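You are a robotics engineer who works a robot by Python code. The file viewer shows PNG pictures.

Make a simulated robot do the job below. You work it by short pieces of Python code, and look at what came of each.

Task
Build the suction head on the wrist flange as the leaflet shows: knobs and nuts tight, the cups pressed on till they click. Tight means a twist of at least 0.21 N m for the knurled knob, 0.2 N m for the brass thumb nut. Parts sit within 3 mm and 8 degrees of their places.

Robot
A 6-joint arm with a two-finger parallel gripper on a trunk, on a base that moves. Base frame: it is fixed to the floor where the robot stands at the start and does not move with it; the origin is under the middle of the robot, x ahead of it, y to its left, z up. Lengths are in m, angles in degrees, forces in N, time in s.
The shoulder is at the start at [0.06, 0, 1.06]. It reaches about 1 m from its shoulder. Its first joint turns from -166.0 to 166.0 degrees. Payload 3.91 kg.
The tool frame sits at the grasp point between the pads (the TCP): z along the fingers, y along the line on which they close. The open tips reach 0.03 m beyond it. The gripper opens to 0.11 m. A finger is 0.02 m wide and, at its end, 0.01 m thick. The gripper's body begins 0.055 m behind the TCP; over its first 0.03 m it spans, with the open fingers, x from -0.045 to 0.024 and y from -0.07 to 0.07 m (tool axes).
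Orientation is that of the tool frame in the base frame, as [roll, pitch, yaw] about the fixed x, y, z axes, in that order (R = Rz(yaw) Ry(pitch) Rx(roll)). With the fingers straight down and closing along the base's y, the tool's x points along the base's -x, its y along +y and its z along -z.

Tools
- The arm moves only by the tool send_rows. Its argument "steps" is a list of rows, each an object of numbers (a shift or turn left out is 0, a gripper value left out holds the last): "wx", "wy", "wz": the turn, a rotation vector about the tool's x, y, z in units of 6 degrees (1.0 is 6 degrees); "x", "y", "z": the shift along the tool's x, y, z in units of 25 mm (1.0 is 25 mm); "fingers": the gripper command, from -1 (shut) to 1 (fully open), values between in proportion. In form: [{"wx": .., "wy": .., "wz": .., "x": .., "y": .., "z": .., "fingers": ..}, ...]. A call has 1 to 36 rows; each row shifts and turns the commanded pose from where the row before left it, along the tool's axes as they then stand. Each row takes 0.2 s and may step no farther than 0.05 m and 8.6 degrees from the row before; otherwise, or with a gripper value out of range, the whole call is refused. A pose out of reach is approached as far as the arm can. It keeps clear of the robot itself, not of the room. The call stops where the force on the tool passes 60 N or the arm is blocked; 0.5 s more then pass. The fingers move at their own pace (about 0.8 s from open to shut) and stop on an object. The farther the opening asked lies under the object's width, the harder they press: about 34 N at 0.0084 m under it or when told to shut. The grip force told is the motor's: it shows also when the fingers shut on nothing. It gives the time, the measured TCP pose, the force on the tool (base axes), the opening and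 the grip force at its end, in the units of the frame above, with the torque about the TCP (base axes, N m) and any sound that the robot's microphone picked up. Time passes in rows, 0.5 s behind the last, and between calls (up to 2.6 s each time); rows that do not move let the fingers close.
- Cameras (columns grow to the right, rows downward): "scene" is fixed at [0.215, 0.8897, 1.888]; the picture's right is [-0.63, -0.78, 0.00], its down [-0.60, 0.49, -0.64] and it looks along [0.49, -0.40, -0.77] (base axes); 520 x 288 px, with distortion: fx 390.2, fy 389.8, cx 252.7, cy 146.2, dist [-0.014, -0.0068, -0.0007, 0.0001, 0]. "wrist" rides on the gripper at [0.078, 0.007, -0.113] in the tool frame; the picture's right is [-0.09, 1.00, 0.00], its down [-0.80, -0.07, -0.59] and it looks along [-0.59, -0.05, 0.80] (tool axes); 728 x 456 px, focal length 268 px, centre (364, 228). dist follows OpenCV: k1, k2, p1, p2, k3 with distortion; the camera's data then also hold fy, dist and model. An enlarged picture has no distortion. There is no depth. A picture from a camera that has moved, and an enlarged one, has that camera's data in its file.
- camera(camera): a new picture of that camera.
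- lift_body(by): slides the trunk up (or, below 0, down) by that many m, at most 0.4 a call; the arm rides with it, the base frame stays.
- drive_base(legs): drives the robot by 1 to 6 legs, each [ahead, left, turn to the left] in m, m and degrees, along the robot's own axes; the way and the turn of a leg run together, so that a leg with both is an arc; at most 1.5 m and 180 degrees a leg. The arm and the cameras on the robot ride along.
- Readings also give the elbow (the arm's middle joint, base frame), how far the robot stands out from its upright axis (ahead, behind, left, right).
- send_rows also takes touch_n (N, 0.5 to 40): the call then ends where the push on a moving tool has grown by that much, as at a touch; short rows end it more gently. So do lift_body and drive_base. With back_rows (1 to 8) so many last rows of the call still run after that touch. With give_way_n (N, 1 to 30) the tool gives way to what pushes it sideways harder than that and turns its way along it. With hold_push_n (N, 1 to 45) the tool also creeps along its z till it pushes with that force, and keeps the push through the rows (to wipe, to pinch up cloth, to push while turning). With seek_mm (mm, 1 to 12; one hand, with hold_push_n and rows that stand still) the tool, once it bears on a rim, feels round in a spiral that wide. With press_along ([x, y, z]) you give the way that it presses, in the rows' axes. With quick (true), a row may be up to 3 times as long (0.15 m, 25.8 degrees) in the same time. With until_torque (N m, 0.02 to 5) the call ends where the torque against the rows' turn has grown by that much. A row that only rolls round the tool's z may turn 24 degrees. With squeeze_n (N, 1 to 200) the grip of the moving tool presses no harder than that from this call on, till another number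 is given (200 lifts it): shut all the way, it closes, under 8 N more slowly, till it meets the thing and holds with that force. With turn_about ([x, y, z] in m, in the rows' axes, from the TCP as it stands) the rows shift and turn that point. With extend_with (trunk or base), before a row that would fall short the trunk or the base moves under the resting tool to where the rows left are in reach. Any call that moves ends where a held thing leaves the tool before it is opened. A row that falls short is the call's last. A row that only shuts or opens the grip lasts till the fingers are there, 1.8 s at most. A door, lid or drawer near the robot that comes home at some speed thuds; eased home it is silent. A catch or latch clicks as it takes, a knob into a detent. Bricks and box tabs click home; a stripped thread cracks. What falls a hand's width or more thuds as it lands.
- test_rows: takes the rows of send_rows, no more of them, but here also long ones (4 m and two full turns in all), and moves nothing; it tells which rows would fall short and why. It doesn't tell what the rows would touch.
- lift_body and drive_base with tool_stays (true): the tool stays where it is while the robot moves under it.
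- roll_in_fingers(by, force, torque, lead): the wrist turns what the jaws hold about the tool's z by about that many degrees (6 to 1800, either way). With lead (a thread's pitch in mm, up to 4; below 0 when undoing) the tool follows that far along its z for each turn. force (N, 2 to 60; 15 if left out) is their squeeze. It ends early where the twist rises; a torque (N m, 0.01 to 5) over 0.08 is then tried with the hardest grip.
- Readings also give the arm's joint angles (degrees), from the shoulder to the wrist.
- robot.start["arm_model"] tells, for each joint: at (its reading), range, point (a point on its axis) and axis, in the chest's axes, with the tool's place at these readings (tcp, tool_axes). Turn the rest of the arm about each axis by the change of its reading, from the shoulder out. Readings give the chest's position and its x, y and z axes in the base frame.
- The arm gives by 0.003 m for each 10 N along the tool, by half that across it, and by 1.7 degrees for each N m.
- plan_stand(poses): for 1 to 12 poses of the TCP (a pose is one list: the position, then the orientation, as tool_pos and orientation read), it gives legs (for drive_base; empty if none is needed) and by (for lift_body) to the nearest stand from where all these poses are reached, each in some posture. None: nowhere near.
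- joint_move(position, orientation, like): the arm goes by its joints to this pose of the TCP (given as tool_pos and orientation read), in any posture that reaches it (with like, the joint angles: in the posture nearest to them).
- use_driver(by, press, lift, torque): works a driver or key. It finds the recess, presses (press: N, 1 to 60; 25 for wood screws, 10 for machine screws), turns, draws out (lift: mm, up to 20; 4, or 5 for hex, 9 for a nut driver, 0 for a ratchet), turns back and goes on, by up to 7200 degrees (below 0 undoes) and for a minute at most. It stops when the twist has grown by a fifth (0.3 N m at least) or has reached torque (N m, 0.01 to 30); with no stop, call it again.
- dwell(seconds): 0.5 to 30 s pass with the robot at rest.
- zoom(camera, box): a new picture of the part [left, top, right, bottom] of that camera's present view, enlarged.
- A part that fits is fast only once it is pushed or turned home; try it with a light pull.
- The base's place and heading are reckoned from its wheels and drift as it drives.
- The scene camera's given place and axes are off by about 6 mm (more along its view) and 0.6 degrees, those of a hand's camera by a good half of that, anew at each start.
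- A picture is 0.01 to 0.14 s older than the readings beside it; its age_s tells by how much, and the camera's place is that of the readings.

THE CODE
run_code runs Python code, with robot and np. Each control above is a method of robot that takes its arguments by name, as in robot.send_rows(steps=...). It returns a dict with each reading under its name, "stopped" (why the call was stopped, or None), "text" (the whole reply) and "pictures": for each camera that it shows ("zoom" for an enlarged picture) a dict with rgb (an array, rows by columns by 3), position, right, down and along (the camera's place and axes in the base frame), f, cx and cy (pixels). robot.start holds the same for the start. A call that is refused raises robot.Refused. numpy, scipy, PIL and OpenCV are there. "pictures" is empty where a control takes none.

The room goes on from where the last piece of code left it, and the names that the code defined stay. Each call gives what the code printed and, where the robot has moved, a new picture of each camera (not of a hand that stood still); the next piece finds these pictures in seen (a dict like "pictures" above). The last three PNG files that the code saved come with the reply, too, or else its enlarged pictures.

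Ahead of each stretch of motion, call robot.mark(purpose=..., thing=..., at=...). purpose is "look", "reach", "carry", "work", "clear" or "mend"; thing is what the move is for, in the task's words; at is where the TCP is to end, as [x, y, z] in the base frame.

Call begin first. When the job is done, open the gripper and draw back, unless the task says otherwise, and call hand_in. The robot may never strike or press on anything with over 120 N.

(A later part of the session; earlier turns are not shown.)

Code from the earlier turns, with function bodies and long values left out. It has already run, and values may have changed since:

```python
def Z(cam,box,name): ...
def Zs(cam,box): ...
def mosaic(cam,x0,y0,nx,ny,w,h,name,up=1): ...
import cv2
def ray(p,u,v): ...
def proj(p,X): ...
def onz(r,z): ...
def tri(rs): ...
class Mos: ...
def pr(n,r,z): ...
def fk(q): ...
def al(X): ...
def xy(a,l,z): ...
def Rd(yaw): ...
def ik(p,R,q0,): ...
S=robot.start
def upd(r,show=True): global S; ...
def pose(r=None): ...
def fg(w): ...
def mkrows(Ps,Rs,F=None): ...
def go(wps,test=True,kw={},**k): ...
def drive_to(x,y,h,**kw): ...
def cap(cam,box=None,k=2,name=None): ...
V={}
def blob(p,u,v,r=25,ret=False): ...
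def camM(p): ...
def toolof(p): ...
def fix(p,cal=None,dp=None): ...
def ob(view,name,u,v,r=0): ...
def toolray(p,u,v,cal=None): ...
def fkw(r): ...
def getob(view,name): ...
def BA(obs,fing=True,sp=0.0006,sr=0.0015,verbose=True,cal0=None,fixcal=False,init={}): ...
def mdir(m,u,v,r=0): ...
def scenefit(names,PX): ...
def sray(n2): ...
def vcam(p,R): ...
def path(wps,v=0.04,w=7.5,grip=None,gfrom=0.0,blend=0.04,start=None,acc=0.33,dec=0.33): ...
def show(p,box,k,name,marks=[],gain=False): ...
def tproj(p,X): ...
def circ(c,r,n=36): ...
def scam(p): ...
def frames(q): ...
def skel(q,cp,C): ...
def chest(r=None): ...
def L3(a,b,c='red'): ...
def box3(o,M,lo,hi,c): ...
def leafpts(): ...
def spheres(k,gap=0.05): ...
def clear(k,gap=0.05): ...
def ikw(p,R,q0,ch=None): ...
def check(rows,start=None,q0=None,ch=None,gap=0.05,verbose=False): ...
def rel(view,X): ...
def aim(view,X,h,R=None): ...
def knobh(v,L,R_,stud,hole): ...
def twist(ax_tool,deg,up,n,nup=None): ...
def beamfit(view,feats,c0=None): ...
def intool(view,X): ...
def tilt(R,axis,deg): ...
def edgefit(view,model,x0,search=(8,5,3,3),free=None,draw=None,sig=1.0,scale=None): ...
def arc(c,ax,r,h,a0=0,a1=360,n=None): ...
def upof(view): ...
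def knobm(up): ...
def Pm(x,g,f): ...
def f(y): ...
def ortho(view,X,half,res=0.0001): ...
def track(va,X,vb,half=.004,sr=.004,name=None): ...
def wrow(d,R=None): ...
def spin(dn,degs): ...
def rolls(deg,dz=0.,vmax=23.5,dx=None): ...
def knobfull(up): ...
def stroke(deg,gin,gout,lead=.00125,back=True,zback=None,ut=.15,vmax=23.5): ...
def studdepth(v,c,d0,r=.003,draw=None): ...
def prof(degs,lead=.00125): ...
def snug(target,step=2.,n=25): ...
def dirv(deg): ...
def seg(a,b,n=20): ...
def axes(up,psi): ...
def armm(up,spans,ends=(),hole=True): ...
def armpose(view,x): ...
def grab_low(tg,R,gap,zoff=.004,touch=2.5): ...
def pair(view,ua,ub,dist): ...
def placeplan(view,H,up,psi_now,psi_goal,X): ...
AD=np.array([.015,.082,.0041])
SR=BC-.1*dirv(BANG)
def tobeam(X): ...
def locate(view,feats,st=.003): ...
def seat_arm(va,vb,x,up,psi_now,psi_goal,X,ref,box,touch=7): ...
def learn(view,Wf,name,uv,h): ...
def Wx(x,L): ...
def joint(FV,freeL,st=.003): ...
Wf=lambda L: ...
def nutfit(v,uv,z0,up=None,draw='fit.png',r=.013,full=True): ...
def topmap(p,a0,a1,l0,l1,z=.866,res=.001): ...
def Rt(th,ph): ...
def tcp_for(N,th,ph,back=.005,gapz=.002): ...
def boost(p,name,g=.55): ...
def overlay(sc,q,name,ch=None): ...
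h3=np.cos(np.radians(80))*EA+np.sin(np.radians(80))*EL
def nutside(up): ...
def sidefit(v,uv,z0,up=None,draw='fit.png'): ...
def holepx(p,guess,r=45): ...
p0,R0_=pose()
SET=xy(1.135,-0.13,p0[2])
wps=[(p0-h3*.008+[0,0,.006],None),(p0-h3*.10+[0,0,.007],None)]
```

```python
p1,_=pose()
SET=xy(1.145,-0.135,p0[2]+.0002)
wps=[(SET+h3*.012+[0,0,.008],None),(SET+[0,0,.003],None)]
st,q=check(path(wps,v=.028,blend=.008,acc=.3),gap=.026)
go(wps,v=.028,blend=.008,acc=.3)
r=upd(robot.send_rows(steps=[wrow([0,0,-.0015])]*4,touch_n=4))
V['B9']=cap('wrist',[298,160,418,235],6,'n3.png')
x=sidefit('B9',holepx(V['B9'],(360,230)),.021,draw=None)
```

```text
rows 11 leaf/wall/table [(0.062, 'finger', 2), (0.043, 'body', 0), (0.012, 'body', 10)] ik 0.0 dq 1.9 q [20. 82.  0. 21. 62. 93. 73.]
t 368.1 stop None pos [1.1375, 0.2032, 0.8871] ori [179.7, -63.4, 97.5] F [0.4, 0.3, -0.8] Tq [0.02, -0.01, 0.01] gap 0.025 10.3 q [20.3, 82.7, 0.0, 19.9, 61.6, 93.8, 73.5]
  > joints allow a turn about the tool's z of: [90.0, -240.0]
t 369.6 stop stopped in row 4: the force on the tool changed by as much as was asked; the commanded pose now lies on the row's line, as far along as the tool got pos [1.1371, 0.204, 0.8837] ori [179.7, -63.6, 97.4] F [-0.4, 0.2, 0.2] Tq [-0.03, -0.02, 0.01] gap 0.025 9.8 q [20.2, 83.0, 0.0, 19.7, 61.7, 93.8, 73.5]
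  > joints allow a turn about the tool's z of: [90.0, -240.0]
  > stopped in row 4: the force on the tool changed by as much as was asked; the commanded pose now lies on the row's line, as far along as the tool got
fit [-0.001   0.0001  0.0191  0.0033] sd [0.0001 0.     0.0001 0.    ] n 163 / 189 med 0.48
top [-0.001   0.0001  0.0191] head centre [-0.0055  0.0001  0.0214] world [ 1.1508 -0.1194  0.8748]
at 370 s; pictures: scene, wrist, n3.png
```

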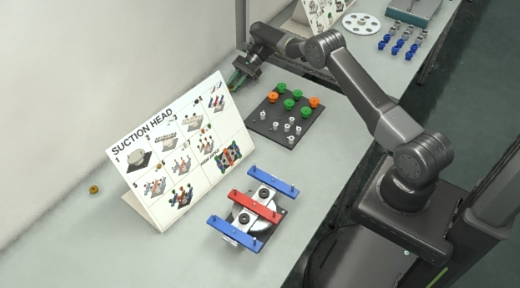

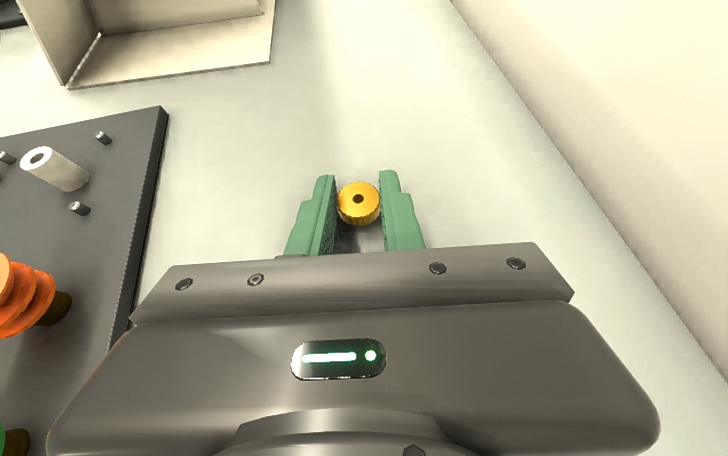

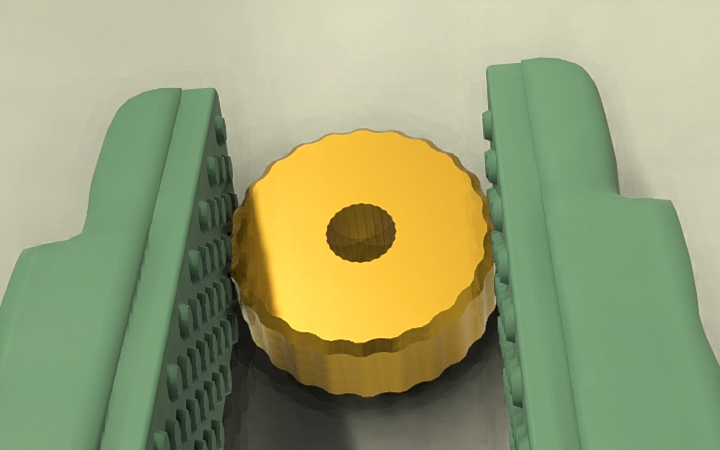

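```python
tp,tR=toolof(V['B9']);Nn=rel('B9',tp+tR@x[:3])
robot.mark(purpose='reach',thing='brass thumb nut, upright grip',at=[float(Nn[0]),float(Nn[1]),.892])
upd(robot.send_rows(steps=[{'fingers':fg(.044)}]),False)
wps=[]
for th,gz,bk in ((48,.006,.003),(30,.008,0),(14,.008,-.005),(0,.007,-.010)):
    wps.append(tcp_for(Nn,th,80,back=bk,gapz=gz))
print([al(w[0]) for w in wps])
check(path(wps,v=.02,blend=.004),gap=.044)
go(wps,v=.02,blend=.004)
V['C']=cap('wrist',[298,150,418,225],6,'n3.png')
x=nutfit('C',holepx(V['C'],(355,250),70),.022,r=.0128)
```

```text
[array([ 1.1481, -0.1314,  0.8935]), array([ 1.1491, -0.1252,  0.899 ]), array([ 1.1498, -0.1215,  0.8995]), array([ 1.1502, -0.1189,  0.897 ])]
rows 12 leaf/wall/table [(0.069, 'fore', 11), (0.076, 'body', 10), (0.01, 'body', 0)] ik 0.0 dq 6.9 q [ 2. 72.  0. 33. -0. 75. 97.]
t 373.2 stop None pos [1.1344, 0.2202, 0.8979] ori [179.8, -0.1, 97.0] F [0.9, 0.2, -0.1] Tq [0.0, 0.0, 0.04] gap 0.0441 0.0 q [2.1, 71.1, 0.0, 33.9, 0.0, 74.6, 97.4]
  > joints allow a turn about the tool's z of: [70.0, -270.0]
fit [-0.0017 -0.0011  0.0256  0.0033  0.0128  0.0094] sd [0.0002 0.     0.0003 0.     0.0001] n 164 / 181 med 0.46
nut top in tool [-0.0017 -0.0011  0.0256] world [ 1.149  -0.1203  0.873 ]
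at 373 s; pictures: scene, wrist, n3.png, fit.png
```

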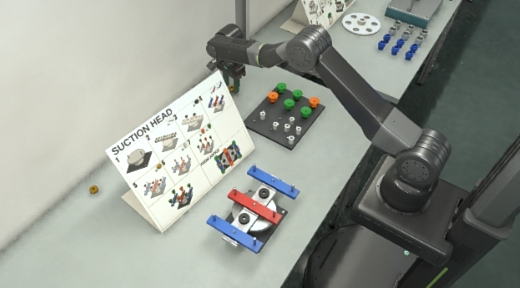

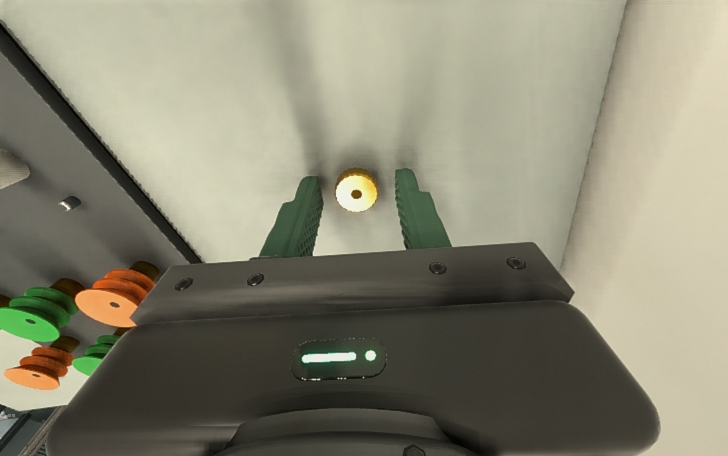

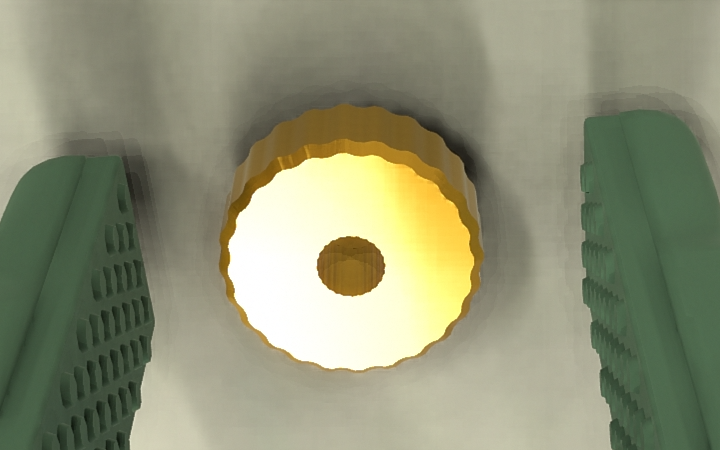

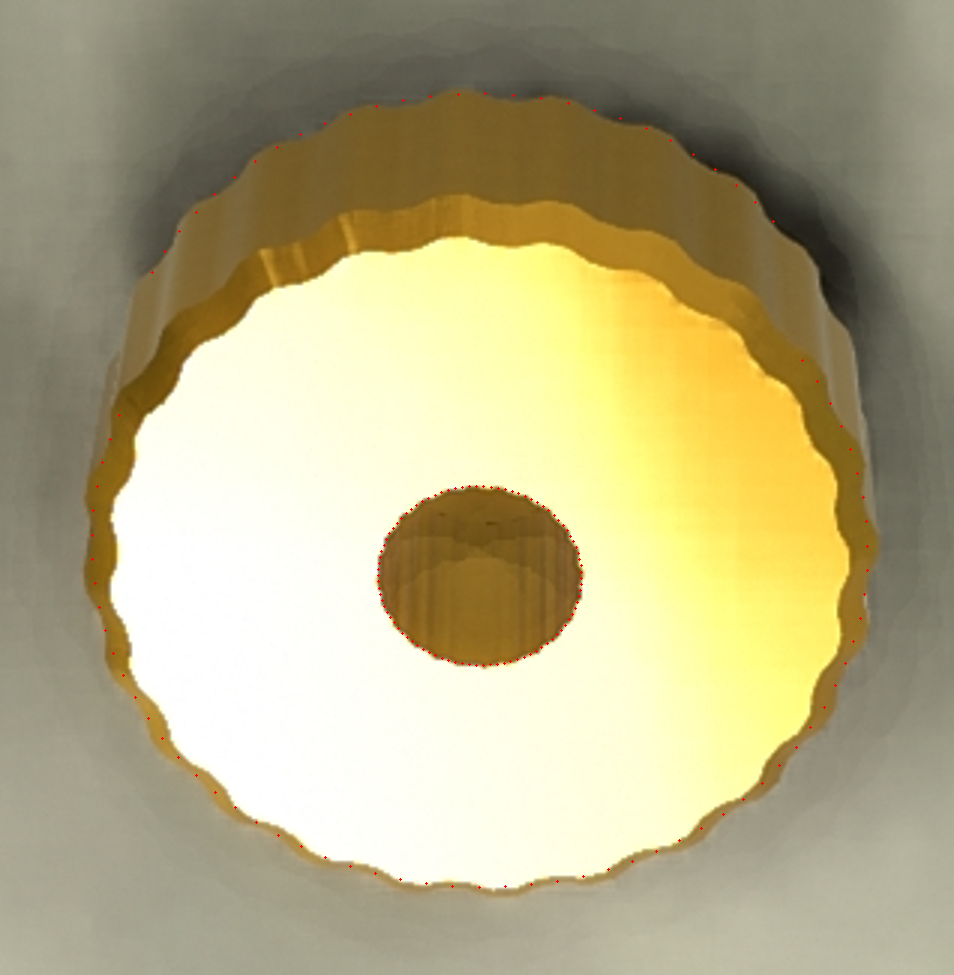

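```python
d=np.array([-.0013,-.0011,.0078])/.025
upd(robot.send_rows(steps=[dict(x=d[0]*.6,y=d[1]*.6,z=d[2]*.6,fingers=fg(.034)),dict(x=d[0]*.4,y=d[1]*.4,z=d[2]*.4),{'fingers':-1}],squeeze_n=14))
V['C1']=cap('wrist',[298,150,418,225],6,'n3.png')
x=nutfit('C1',holepx(V['C1'],(355,285),70),.017,r=.0128,full=False,draw=None)
```

```text
t 375.3 stop None pos [1.1328, 0.218, 0.8906] ori [180.0, 0.0, 97.0] F [0.2, -0.5, 0.1] Tq [0.02, -0.04, 0.0] gap 0.0246 12.9 q [2.2, 71.4, 0.0, 34.6, 0.0, 74.0, 97.2]
  > joints allow a turn about the tool's z of: [70.0, -270.0]
fit [-0.0017 -0.0002  0.0206  0.0034  0.0128  0.0102] sd [0.0002 0.     0.0003 0.     0.0001] n 145 / 147 med 0.25
nut top in tool [-0.0017 -0.0002  0.0206] world [ 1.1468 -0.1242  0.8707]
at 375 s; pictures: scene, wrist, n3.png
```

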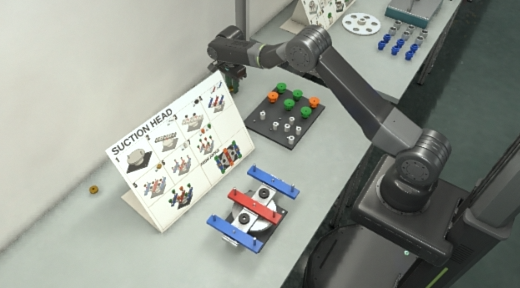

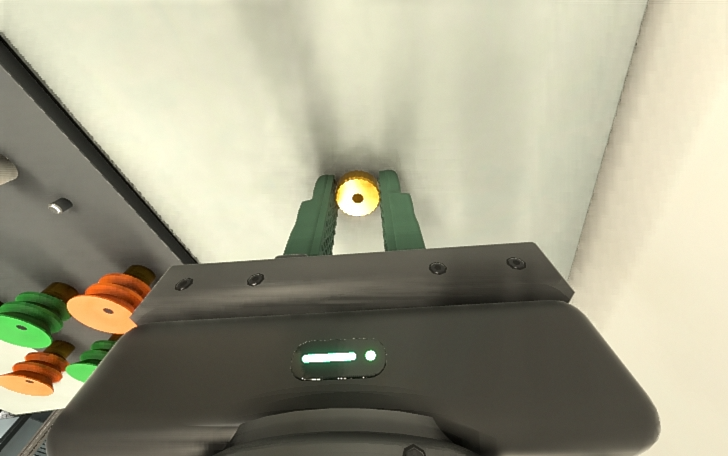

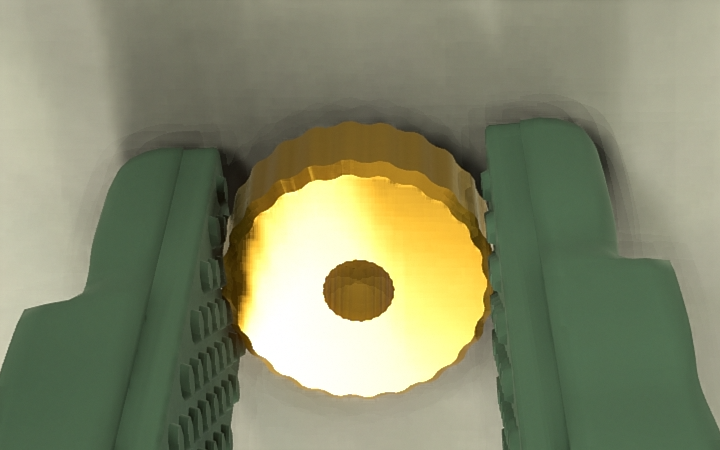

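```python
def nutm(up,P=None):
    def m(x):
        u=np.array(up)+[x[3],x[4],0];u/=np.linalg.norm(u);rh,rt,ro,hc,hb=x[5:10]
        return [arc(x[:3],u,rh,0),arc(x[:3],u,rt,0,-75,75),arc(x[:3],u,ro,-hc,-60,60),arc(x[:3],u,ro,-hb,-50,50),arc(x[:3],u,ro,-hc,130,230)]
    return m
for v,uv,z in (('S',(371,265),.068),('S1',(340,281),.016),('C',(351,266),.025),('C1',(358,290),.018)):
    o,d=toolray(V[v],*uv);c0=o+d*(z-o[2])/d[2]
    x=edgefit(v,nutm(upof(v)),[*c0,0,0,.0033,.0118,.0128,.0011,.0093],search=(4,3,2,2),free=[0,1,2,5,6,8,9],draw='fit.png')
    print(v,al(toolof(V[v])[0]+toolof(V[v])[1]@x[:3]))
```

```text
fit [-0.0055  0.0016  0.0689  0.      0.      0.0034  0.012   0.0128  0.0015  0.0096] sd [0.0001 0.     0.0003 0.     0.     0.0001 0.0001] n 200 / 212 med 0.42
S [ 1.1119 -0.2567  0.8742]
fit [ 0.0019 -0.0004  0.0164  0.      0.      0.0033  0.0119  0.0128  0.001   0.009 ] sd [0.0001 0.     0.0002 0.     0.     0.     0.0001] n 195 / 212 med 0.49
S1 [ 1.1104 -0.2569  0.873 ]
fit [-0.0013 -0.001   0.0248  0.      0.      0.0033  0.012   0.0128  0.0013  0.0093] sd [0.0001 0.     0.0002 0.     0.     0.     0.0001] n 203 / 212 med 0.49
C [ 1.1491 -0.1199  0.8739]
fit [-0.0003 -0.0001  0.0182  0.      0.      0.0033  0.012   0.0128  0.0013  0.0095] sd [0.0001 0.     0.0002 0.     0.     0.     0.0001] n 196 / 212 med 0.49
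C1 [ 1.1472 -0.1228  0.8731]
at 375 s; pictures: fit.png
```

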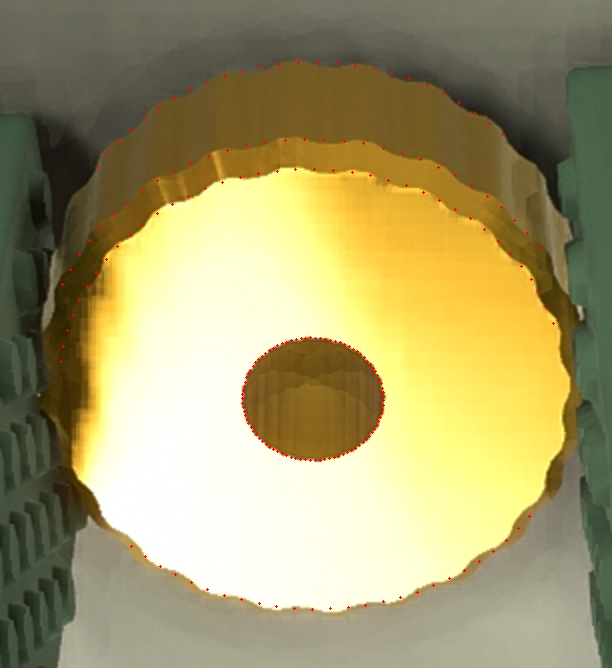

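```python
NP=[.0033,.012,.0128,.0012,.0093]
def nutfit(v,guess,z0,up=None,draw=None,free=[0,1,2],r=70):
    up=upof(v) if up is None else up
    uv=holepx(V[v],guess,r);o,d=toolray(V[v],*uv);c0=o+d*(z0-o[2])/d[2]
    x=edgefit(v,nutm(up),[*c0,0,0,*NP],search=(6,4,3,2),free=free,draw=draw)
    tp,tR=toolof(V[v]);print('nut top in tool',x[:3],'world',al(tp+tR@x[:3]));return x
p0,R0_=pose()
hov=np.array([SR[0],SR[1],1.024])
wps=[(p0+[0,0,.045],Rd(108)),(xy(1.0,-0.10,.965),Rd(160)),(xy(0.83,-0.02,1.0),Rd(222)),(hov,Rd(287))]
check(path(wps,v=.028,w=7.5,acc=.2,blend=.03),gap=.026)
robot.mark(purpose='carry',thing='brass thumb nut',at=[float(SR[0]),float(SR[1]),0.978])
r=go(wps,v=.028,w=7.5,acc=.2,blend=.03)
V['A']=cap('wrist',[298,125,418,235],6,'a.png')
V['Aw']=cap('wrist',[200,40,520,260],3,'aw.png')
```

```text
rows 30 leaf/wall/table [(0.063, 'cam', 6), (0.079, 'body', 0), (0.084, 'body', 0)] ik 0.0 dq 7.1 q [-44.  24.   0. 100.  -0.  56. -47.]
t 382.2 stop None pos [0.6702, 0.4222, 1.0229] ori [180.0, -0.2, -73.3] F [0.1, 0.1, 0.2] Tq [0.0, 0.0, -0.04] gap 0.0246 12.5 q [-43.8, 24.7, 0.0, 99.5, -0.2, 55.9, -46.6]
  > joints allow a turn about the tool's z of: [220.0, -120.0]
at 382 s; pictures: scene, wrist, a.png, aw.png
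```

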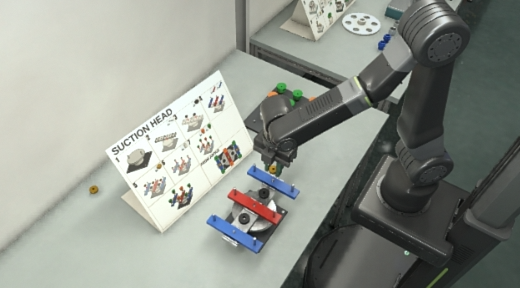

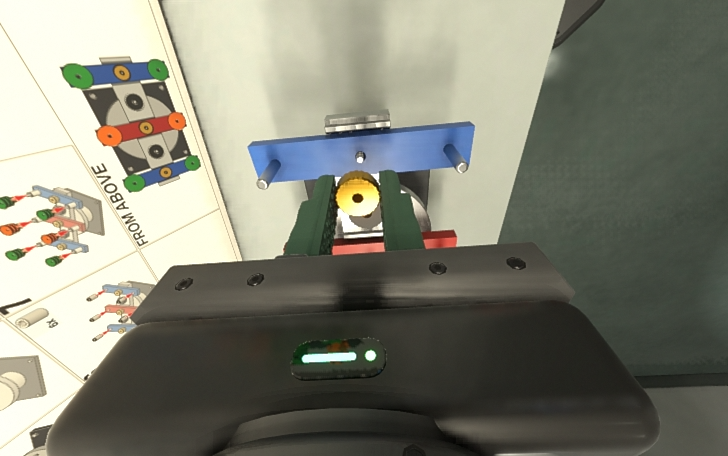

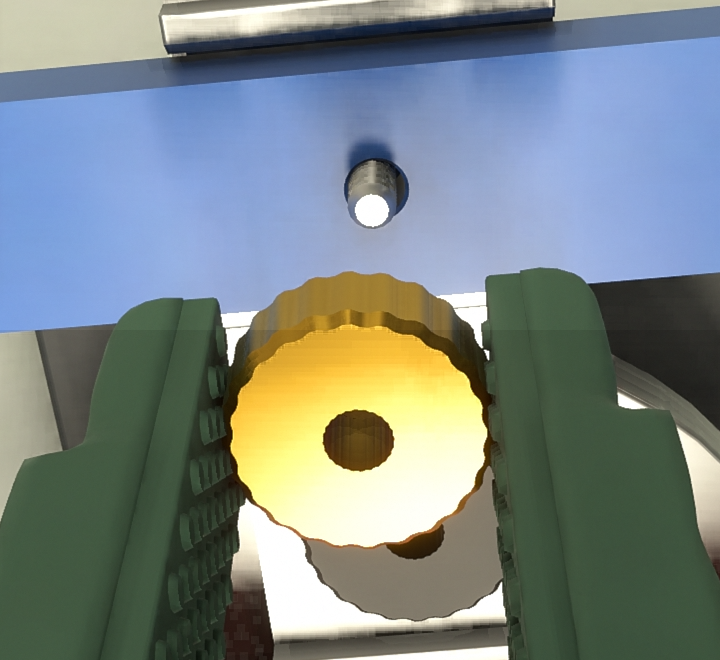

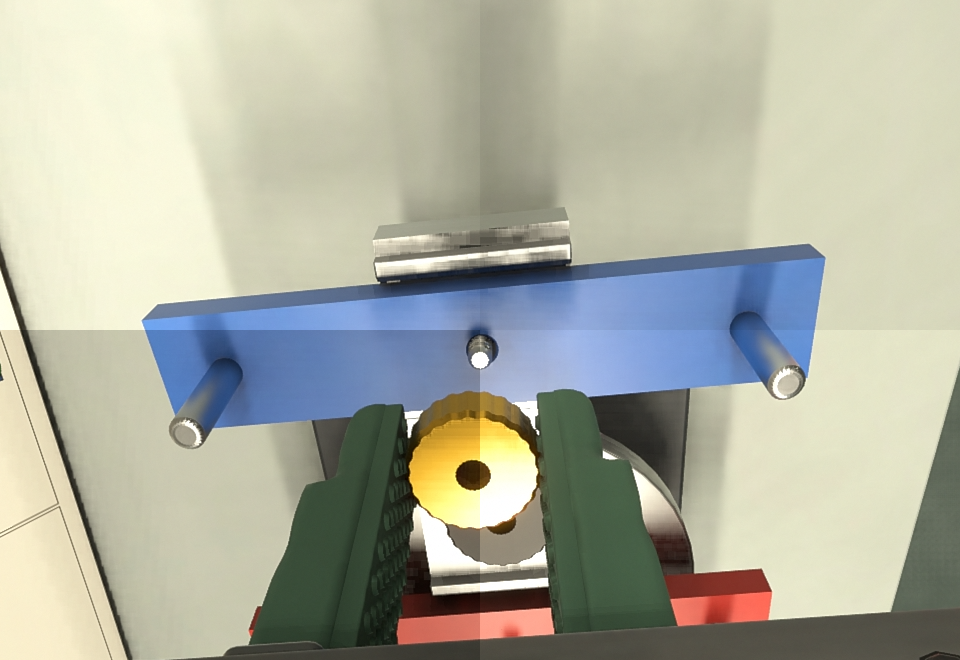

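```python
print(AD)
xn=nutfit('A',(358,440),.018)
uvS=blob(V['A'],372,210,r=24);print(uvS)
tp,tR=toolof(V['A']);print(al(tp),upof('A'))
Xs=onz(ray(fix(V['A']),*uvS),SR[2]);print('stud by z',al(Xs),intool('A',Xs))
print(pair('Aw',(143,320.5),(824.5,257),.164))
print(pair('Aw',(187,434),(787.5,383),.130))
```

```text
[0.015  0.082  0.0041]
fit [-0.0001 -0.0001  0.018   0.      0.      0.0033  0.012   0.0128  0.0012  0.0093] sd [0.0001 0.     0.0001] n 184 / 212 med 0.44
nut top in tool [-0.0001 -0.0001  0.018 ] world [0.7656 0.2092 1.0037]
(371.4235954284668, 209.99321746826172)
[0.7655 0.2091 1.0217] [ 0.0029 -0.001  -1.    ]
stud by z [0.7657 0.2157 0.9318] [-0.0069 -0.0001  0.0898]
(array([0.7533, 0.4321, 0.9416]), array([0.5966, 0.3838, 0.9416]), np.float64(-162.8850672530913))
(array([0.7326, 0.441 , 0.9763]), array([0.6084, 0.4028, 0.9763]), np.float64(-162.90470242920344))
at 382 s; pictures: none, as the robot has not moved
```

```python
Xs=onz(ray(fix(V['A']),*uvS),.9498);print('stud',al(Xs),intool('A',Xs))
HB=xn[:3]-upof('A')*.015   # nut's bottom centre in the tool
Rg=Rd(287)
tgt=aim('A',Xs+[0,0,.003],HB,Rg);print(tgt,tgt-pose()[0])
go([(tgt+[0,0,.012],Rg),(tgt,None)],v=.015,blend=.005)
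V['A1']=cap('wrist',[298,125,418,235],6,'a.png')
V['A1w']=cap('wrist',[170,90,550,260],3,'aw.png')
```

```text
stud [0.7648 0.2085 0.9498] [0.0004 0.0008 0.0719]
[0.6697 0.4212 0.987 ] [-0.0005 -0.001  -0.0359]
t 383.6 stop None pos [0.6718, 0.4213, 0.9862] ori [-180.0, 0.0, -72.7] F [0.3, 0.7, -0.5] Tq [0.01, 0.01, 0.0] gap 0.0246 12.3 q [-43.5, 28.3, 0.0, 101.9, 0.1, 49.7, -47.5]
  > joints allow a turn about the tool's z of: [220.0, -120.0]
at 384 s; pictures: scene, wrist, a.png, aw.png
```

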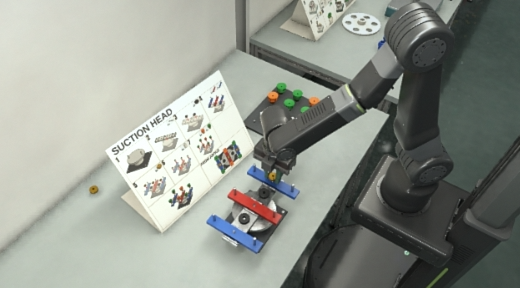

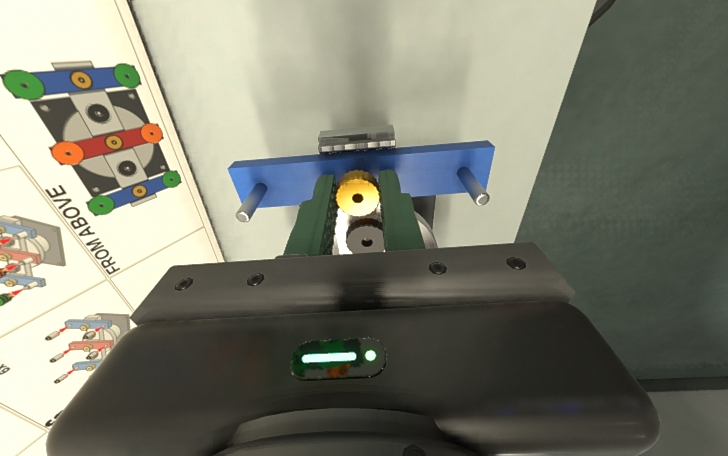

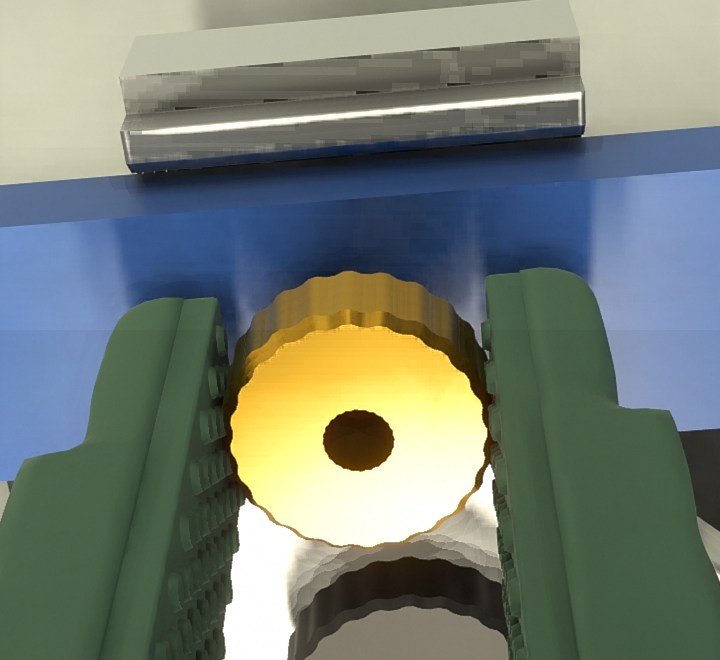

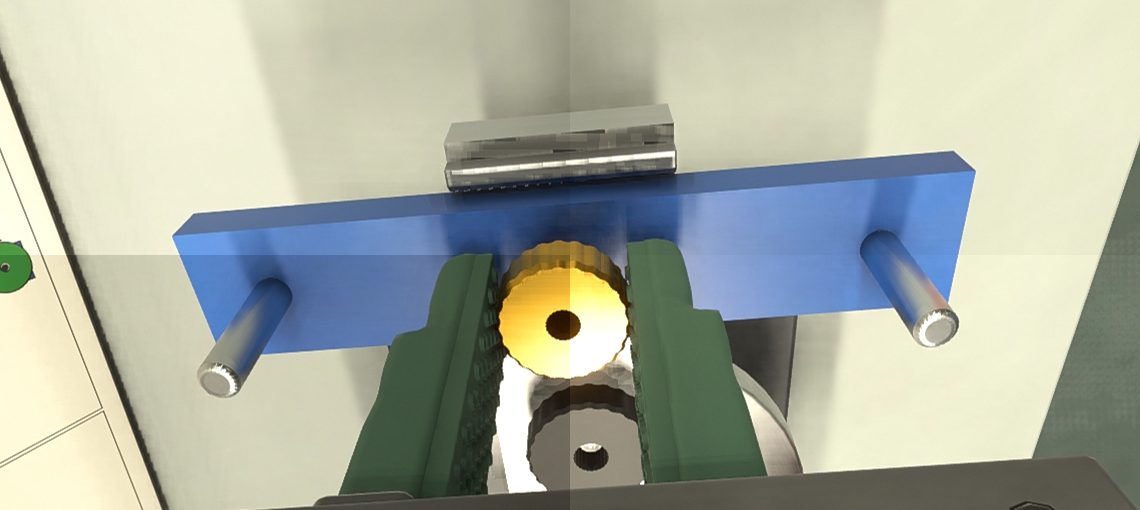

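```python
def cornerfit(v,ua,ub,draw=None):
    "arm seen across: near top edge and both ends; returns the arm's centre (top face) in the view's frame"
    A_,B_,an=pair(v,ua,ub,.164);up=upof(v);a_,b_=intool(v,A_),intool(v,B_)
    def m(x):
        e=np.array([x[3]*10,1,0]);e-=up*(e@up);e/=np.linalg.norm(e);w=np.cross(up,e);w*=np.sign(w[0]);c=x[:3]
        return [seg(c+w*.015-e*.08,c+w*.015-e*.03,20),seg(c+w*.015+e*.03,c+w*.015+e*.08,20),seg(c+w*.014-e*.082,c-w*.002-e*.082,15),seg(c+w*.014+e*.082,c-w*.002+e*.082,15)]
    e=(b_-a_)/.164;w=np.cross(up,e);w*=np.sign(w[0])
    x=edgefit(v,m,[*((a_+b_)/2-w*.015),e[0]/e[1]/10],search=(3,2,2),draw=draw)
    tp,tR=toolof(V[v]);return tp+tR@x[:3]
c_a=cornerfit('Aw',(143,320.5),(824.5,257));c_b=cornerfit('A1w',(173,237),(975,171),'fit.png')
Xs=onz(ray(fix(V['A']),*uvS),c_a[2]+.008);print('stud-centre',al(Xs-c_a))
Xs1=Xs-c_a+c_b
print('stud in tool',intool('A1w',Xs1),'nut bottom',HB)
```

```text
fit [0.     0.0012 0.0794 0.0005] sd [0. 0. 0. 0.] n 70 / 70 med 0.13
fit [-0.0013  0.001   0.043  -0.0003] sd [0. 0. 0. 0.] n 70 / 70 med 0.03
stud-centre [ 0.0004 -0.0005  0.008 ]
stud in tool [-0.0008  0.0007  0.035 ] nut bottom [-0.0002 -0.      0.033 ]
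at 384 s; pictures: fit.png
```

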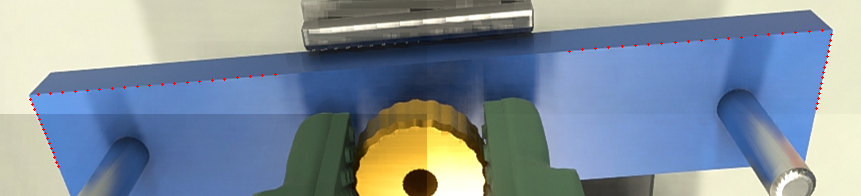

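```python
robot.mark(purpose='work',thing='brass thumb nut on the right stud',at=[float(v) for v in pose()[0]-[0,0,.010]])
r=upd(robot.send_rows(steps=[dict(x=-.0006/.025,y=.0007/.025,z=.0005/.025)]+[dict(z=.001/.025)]*7,touch_n=5))
z_touch=r['tool_pos'][2]
```

```text
t 385.9 stop stopped in row 8: the force on the tool changed by as much as was asked; the commanded pose now lies on the row's line, as far along as the tool got pos [0.6705, 0.4208, 0.9813] ori [-180.0, 0.0, -72.7] F [-1.6, 2.2, -0.8] Tq [0.01, 0.04, 0.04] gap 0.0246 13.1 q [-43.6, 28.8, 0.0, 102.2, 0.2, 48.9, -47.4]
  > joints allow a turn about the tool's z of: [220.0, -120.0]
  > stopped in row 8: the force on the tool changed by as much as was asked; the commanded pose now lies on the row's line, as far along as the tool got
at 386 s; pictures: scene, wrist
```

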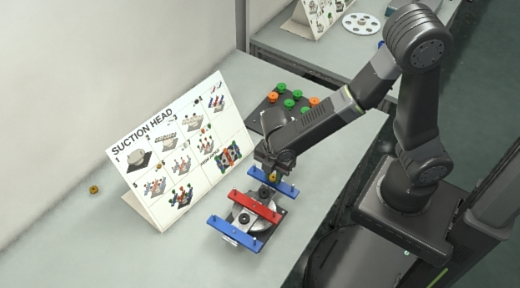

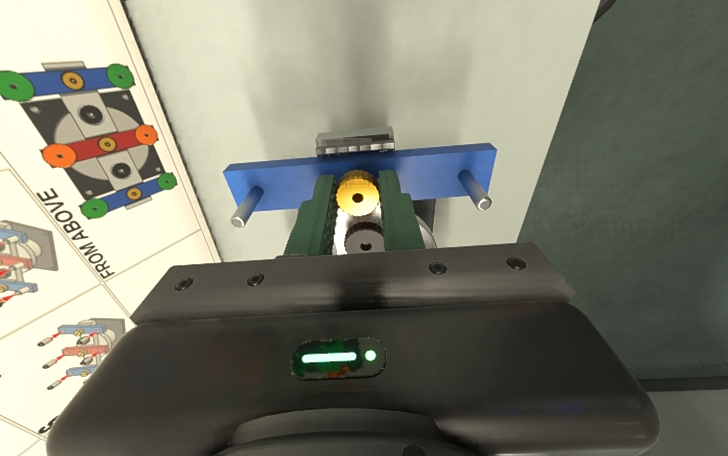

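```python
V['A2w']=cap('wrist',[170,90,550,260],3,'aw.png');V['A2']=cap('wrist',[298,150,418,225],6)
tp1,tR1=toolof(V['A1w'])
c_c=cornerfit('A2w',(158,243),(980,177),'fit.png')
xn=nutfit('A2',(358,290),.018)
print('stud top in tool',intool('A2w',Xs-c_a+c_c),'nut bottom z',xn[2]+.015)
```

```text
fit [-0.001   0.0003  0.038  -0.0003] sd [0. 0. 0. 0.] n 70 / 70 med 0.24
fit [-0.     -0.      0.0181  0.      0.      0.0033  0.012   0.0128  0.0012  0.0093] sd [0.0001 0.     0.0001] n 196 / 212 med 0.41
nut top in tool [-0.     -0.      0.0181] world [0.7641 0.2065 0.9638]
stud top in tool [-0.0005 -0.0001  0.03  ] nut bottom z 0.03312106075021697
at 386 s; pictures: aw.png, fit.png
```

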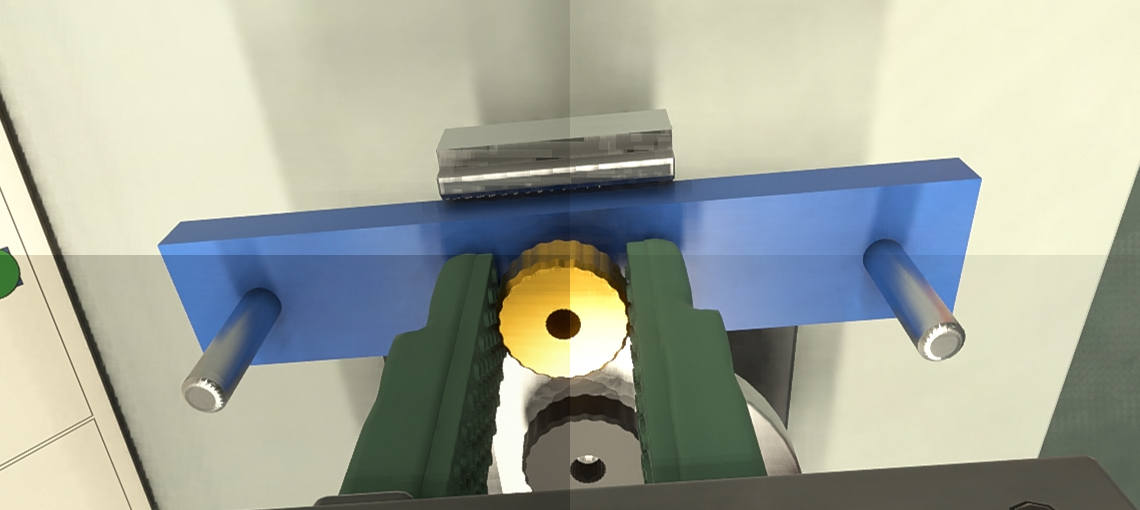

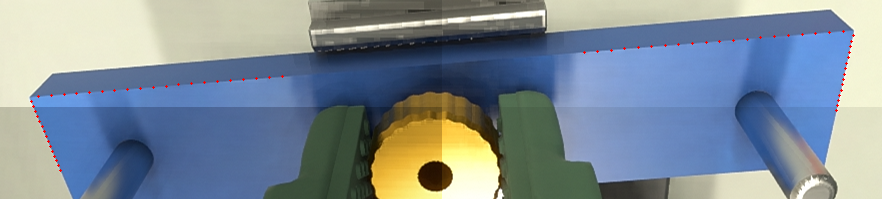

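```python
r=upd(robot.send_rows(steps=rolls(205,0,18),hold_push_n=4,squeeze_n=20))
V['A3']=cap('wrist',[298,150,418,225],6,'a.png')
xn=nutfit('A3',(358,290),.018)
```

```text
t 389.1 stop None pos [0.6705, 0.4216, 0.981] ori [-180.0, -0.1, 81.9] F [-5.0, -1.0, 4.8] Tq [0.02, 0.01, 0.02] gap 0.0245 19.8 q [-43.5, 28.9, 0.0, 102.2, 0.1, 48.8, 157.9]
  > joints allow a turn about the tool's z of: [10.0, -330.0]
fit [0.0004 0.     0.0174 0.     0.     0.0033 0.012  0.0128 0.0012 0.0093] sd [0.0001 0.     0.0001] n 182 / 212 med 0.46
nut top in tool [0.0004 0.     0.0174] world [0.7641 0.2074 0.9631]
at 389 s; pictures: scene, wrist, a.png
```

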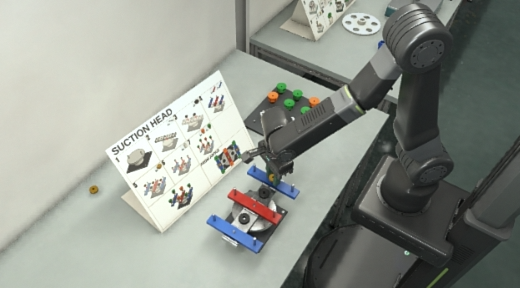

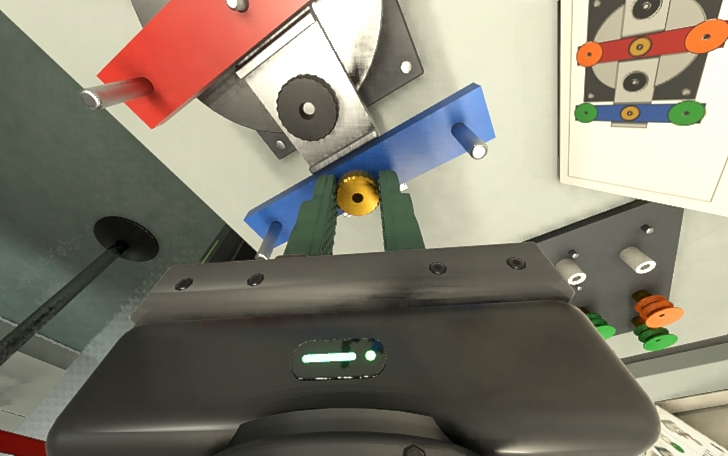

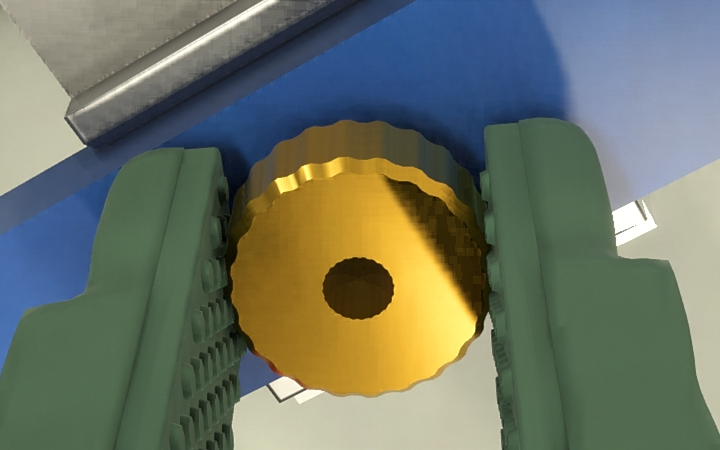

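```python
row=wrow([-.0007,-.0001,0]);row['fingers']=fg(.033)
upd(robot.send_rows(steps=[{'fingers':fg(.033)},row]+rolls(-321,0)),False)
V['A4']=cap('wrist',[298,150,418,225],6,'a.png')
xn=nutfit('A4',(358,290),.018)
r=stroke(326,.0195,.033,lead=.001,zback=0)
V['A5']=cap('wrist',[298,150,418,225],6,'a2.png')
xn=nutfit('A5',(358,290),.018);print(S['tool_pos'])
```

```text
fit [ 0.0005 -0.0011  0.0161  0.      0.      0.0033  0.012   0.0128  0.0012  0.0093] sd [0.0001 0.     0.0003] n 59 / 212 med 0.81
nut top in tool [ 0.0005 -0.0011  0.0161] world [0.764  0.2106 0.9642]
fwd: stop None z 0.9778 F [0.4, 2.9, 0.7] Tz 0.01 gap 0.0247 20.1 q6 163.1 []
fit [ 0.0013 -0.0014  0.0176  0.      0.      0.0033  0.012   0.0128  0.0012  0.0093] sd [0.0002 0.     0.0003] n 57 / 212 med 0.73
nut top in tool [ 0.0013 -0.0014  0.0176] world [0.7659 0.2088 0.961 ]
[0.6701, 0.4199, 0.9778]
at 404 s; pictures: scene, wrist, a.png, a2.png
```

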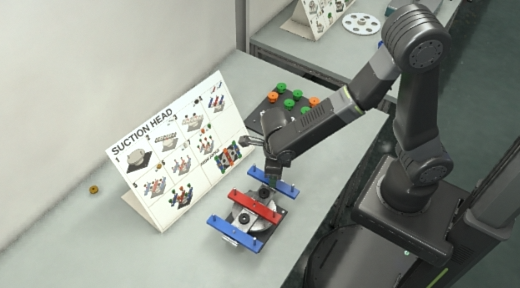

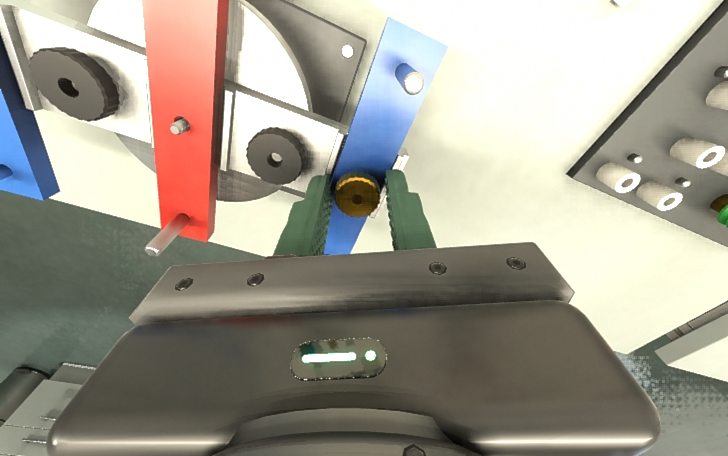

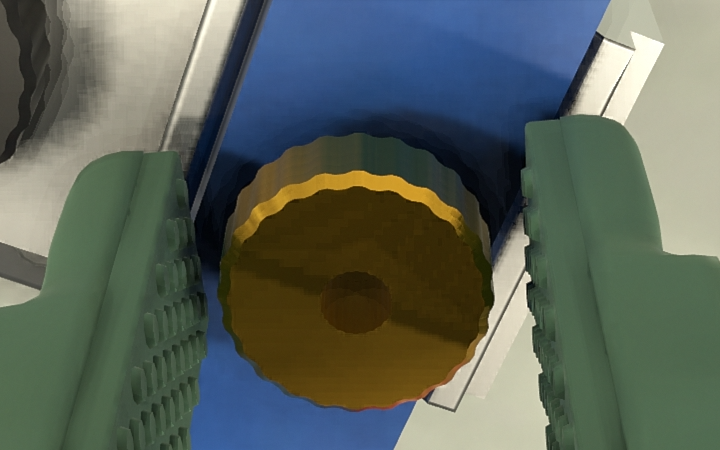

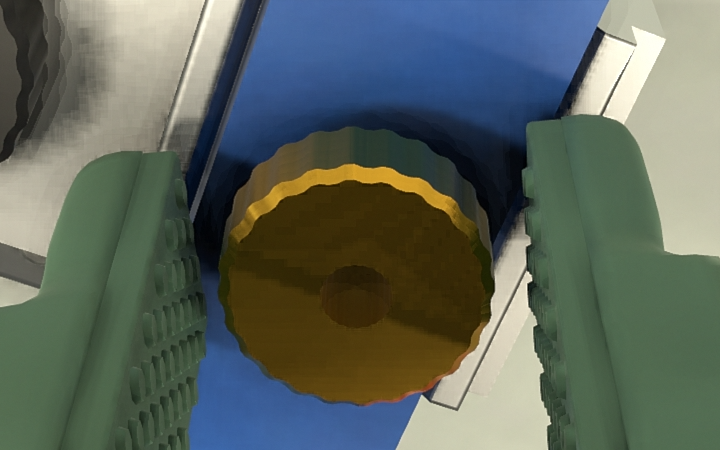

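```python
for i in range(4):
    r=stroke(326,.0195,.033,lead=.001,zback=0 if i<2 else None,ut=.09)
    if r['stopped']: break
V['A6']=cap('wrist',[298,150,418,225],6,'a.png');print(S['tool_pos'],S['joint angles'][6])
```

```text
fwd: stop None z 0.9783 F [0.2, -0.8, 1.3] Tz -0.01 gap 0.0251 20.0 q6 162.5 []
fwd: stop stopped in row 15: the torque grew by the amount asked; the commanded pose is now the measured one z 0.9769 F [1.3, -1.2, 1.9] Tz -0.06 gap 0.025 19.8 q6 140.0 []
[0.6708, 0.4212, 0.9769] 140.0
at 419 s; pictures: scene, wrist, a.png
```

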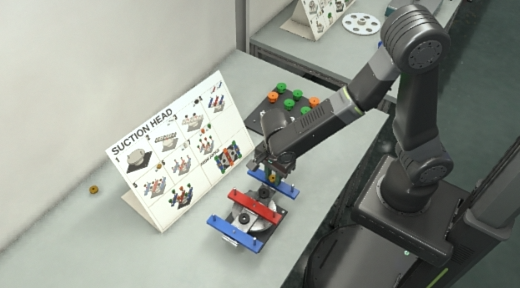

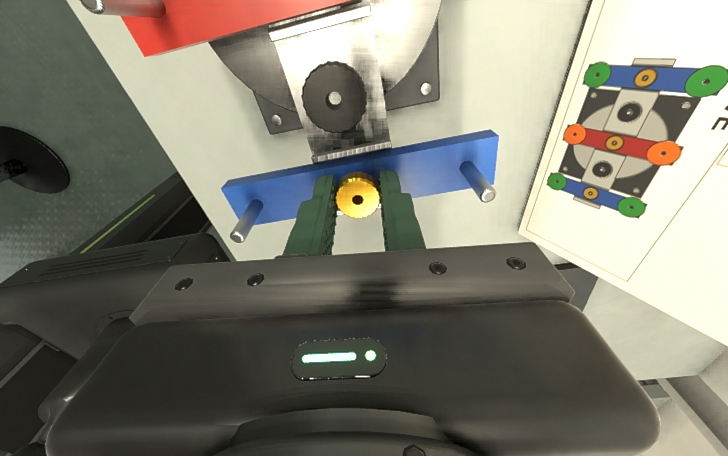

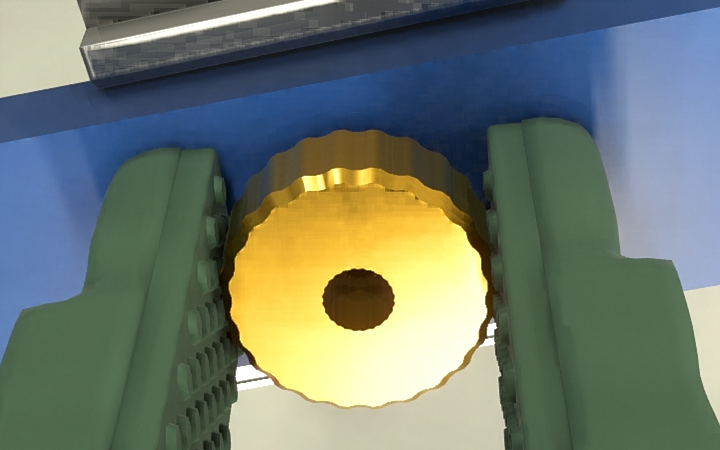

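```python
V['A6w']=cap('wrist',[170,90,550,260],3,'aw.png')
c_d=cornerfit('A6w',(156,290),(985,136),'fit.png')
xn=nutfit('A6',(358,300),.016)
print('arm top',intool('A6w',c_d),'gap under nut',intool('A6w',c_d)[2]-xn[2]-.015)
```

```text
fit [ 0.0522 -0.07   -0.1134  0.0108] sd [0.0016 0.0021 0.0045 0.    ] n 35 / 70 med 0.12
Traceback (most recent call last):
  File "code149", line 2, in <module>
    c_d=cornerfit('A6w',(156,290),(985,136),'fit.png')
  File "code143", line 8, in cornerfit
    x=edgefit(v,m,[*((a_+b_)/2-w*.015),e[0]/e[1]/10],search=(3,2,2),draw=draw)
  File "code68", line 22, in edgefit
    show(p,[*lo,*hi],k,draw,[P])
    ~~~~^^^^^^^^^^^^^^^^^^^^^^^^
  File "code28", line 11, in show
    if name: im.save(name)
             ~~~~~~~^^^^^^
ValueError: cannot write empty image
at 419 s; pictures: aw.png
```

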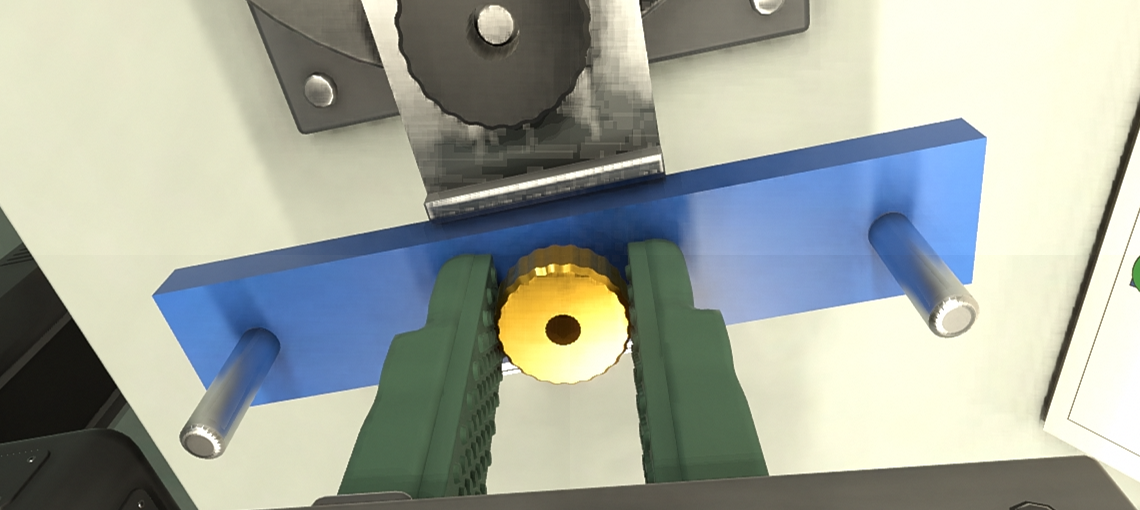

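```python
c_d=cornerfit('A6w',(152,295),(987,138),'fit.png')
xn=nutfit('A6',(358,300),.016)
print('arm top',intool('A6w',c_d),'gap under nut',intool('A6w',c_d)[2]-xn[2]-.015)
```

```text
fit [-0.0002 -0.0008  0.0327  0.0109] sd [0. 0. 0. 0.] n 70 / 70 med 0.25
fit [0.     0.     0.016  0.     0.     0.0033 0.012  0.0128 0.0012 0.0093] sd [0.0001 0.     0.0001] n 186 / 212 med 0.51
nut top in tool [0.    0.    0.016] world [0.7636 0.2066 0.959 ]
arm top [-0.0002 -0.0008  0.0327] gap under nut 0.0016873038979373228
at 419 s; pictures: fit.png
```

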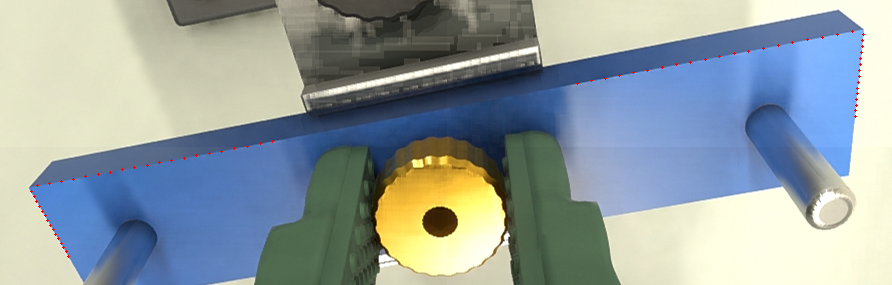

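```python
r=upd(robot.send_rows(steps=prof([5,6,6,5],.001),until_torque=.14))
```

```text
t 420.3 stop None pos [0.6708, 0.4212, 0.9768] ori [179.9, 0.1, 78.8] F [-2.8, 1.8, 0.3] Tq [0.05, -0.02, -0.01] gap 0.025 20.1 q [-43.7, 29.4, 0.0, 102.5, -0.2, 48.1, 161.3]
  > joints allow a turn about the tool's z of: [10.0, -330.0]
at 420 s; pictures: scene, wrist
```

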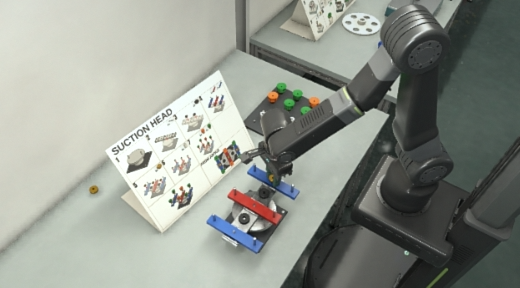

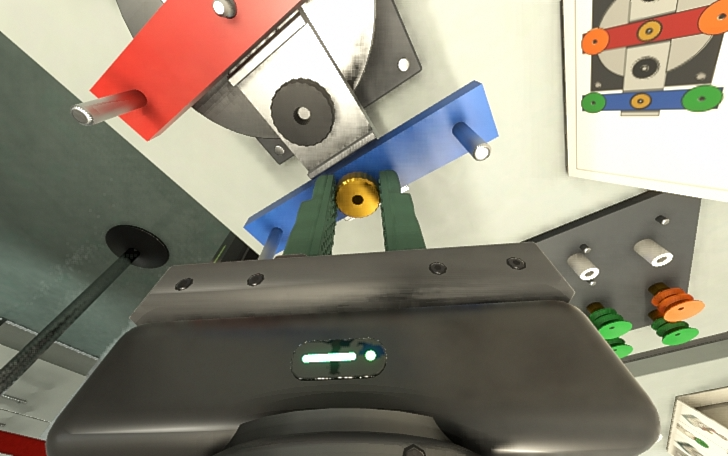

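```python
upd(robot.send_rows(steps=[{'fingers':fg(.033)}]+rolls(-324,-.0003),squeeze_n=26),False)
for i in range(3):
    r=stroke(326,.0185,.033,lead=.001,zback=None,ut=.14,vmax=23.5 if i==0 else 16)
    if r['stopped'] or r['ft_torque'][2]>.1: break
print(S['tool_pos'],S['joint angles'][6])
```

```text
fwd: stop stopped in row 15: the torque grew by the amount asked; the commanded pose is now the measured one z 0.9749 F [1.8, -0.3, 2.4] Tz -0.16 gap 0.0244 19.7 q6 117.7 []
[0.6709, 0.4216, 0.9749] 117.7
at 429 s; pictures: scene, wrist
```

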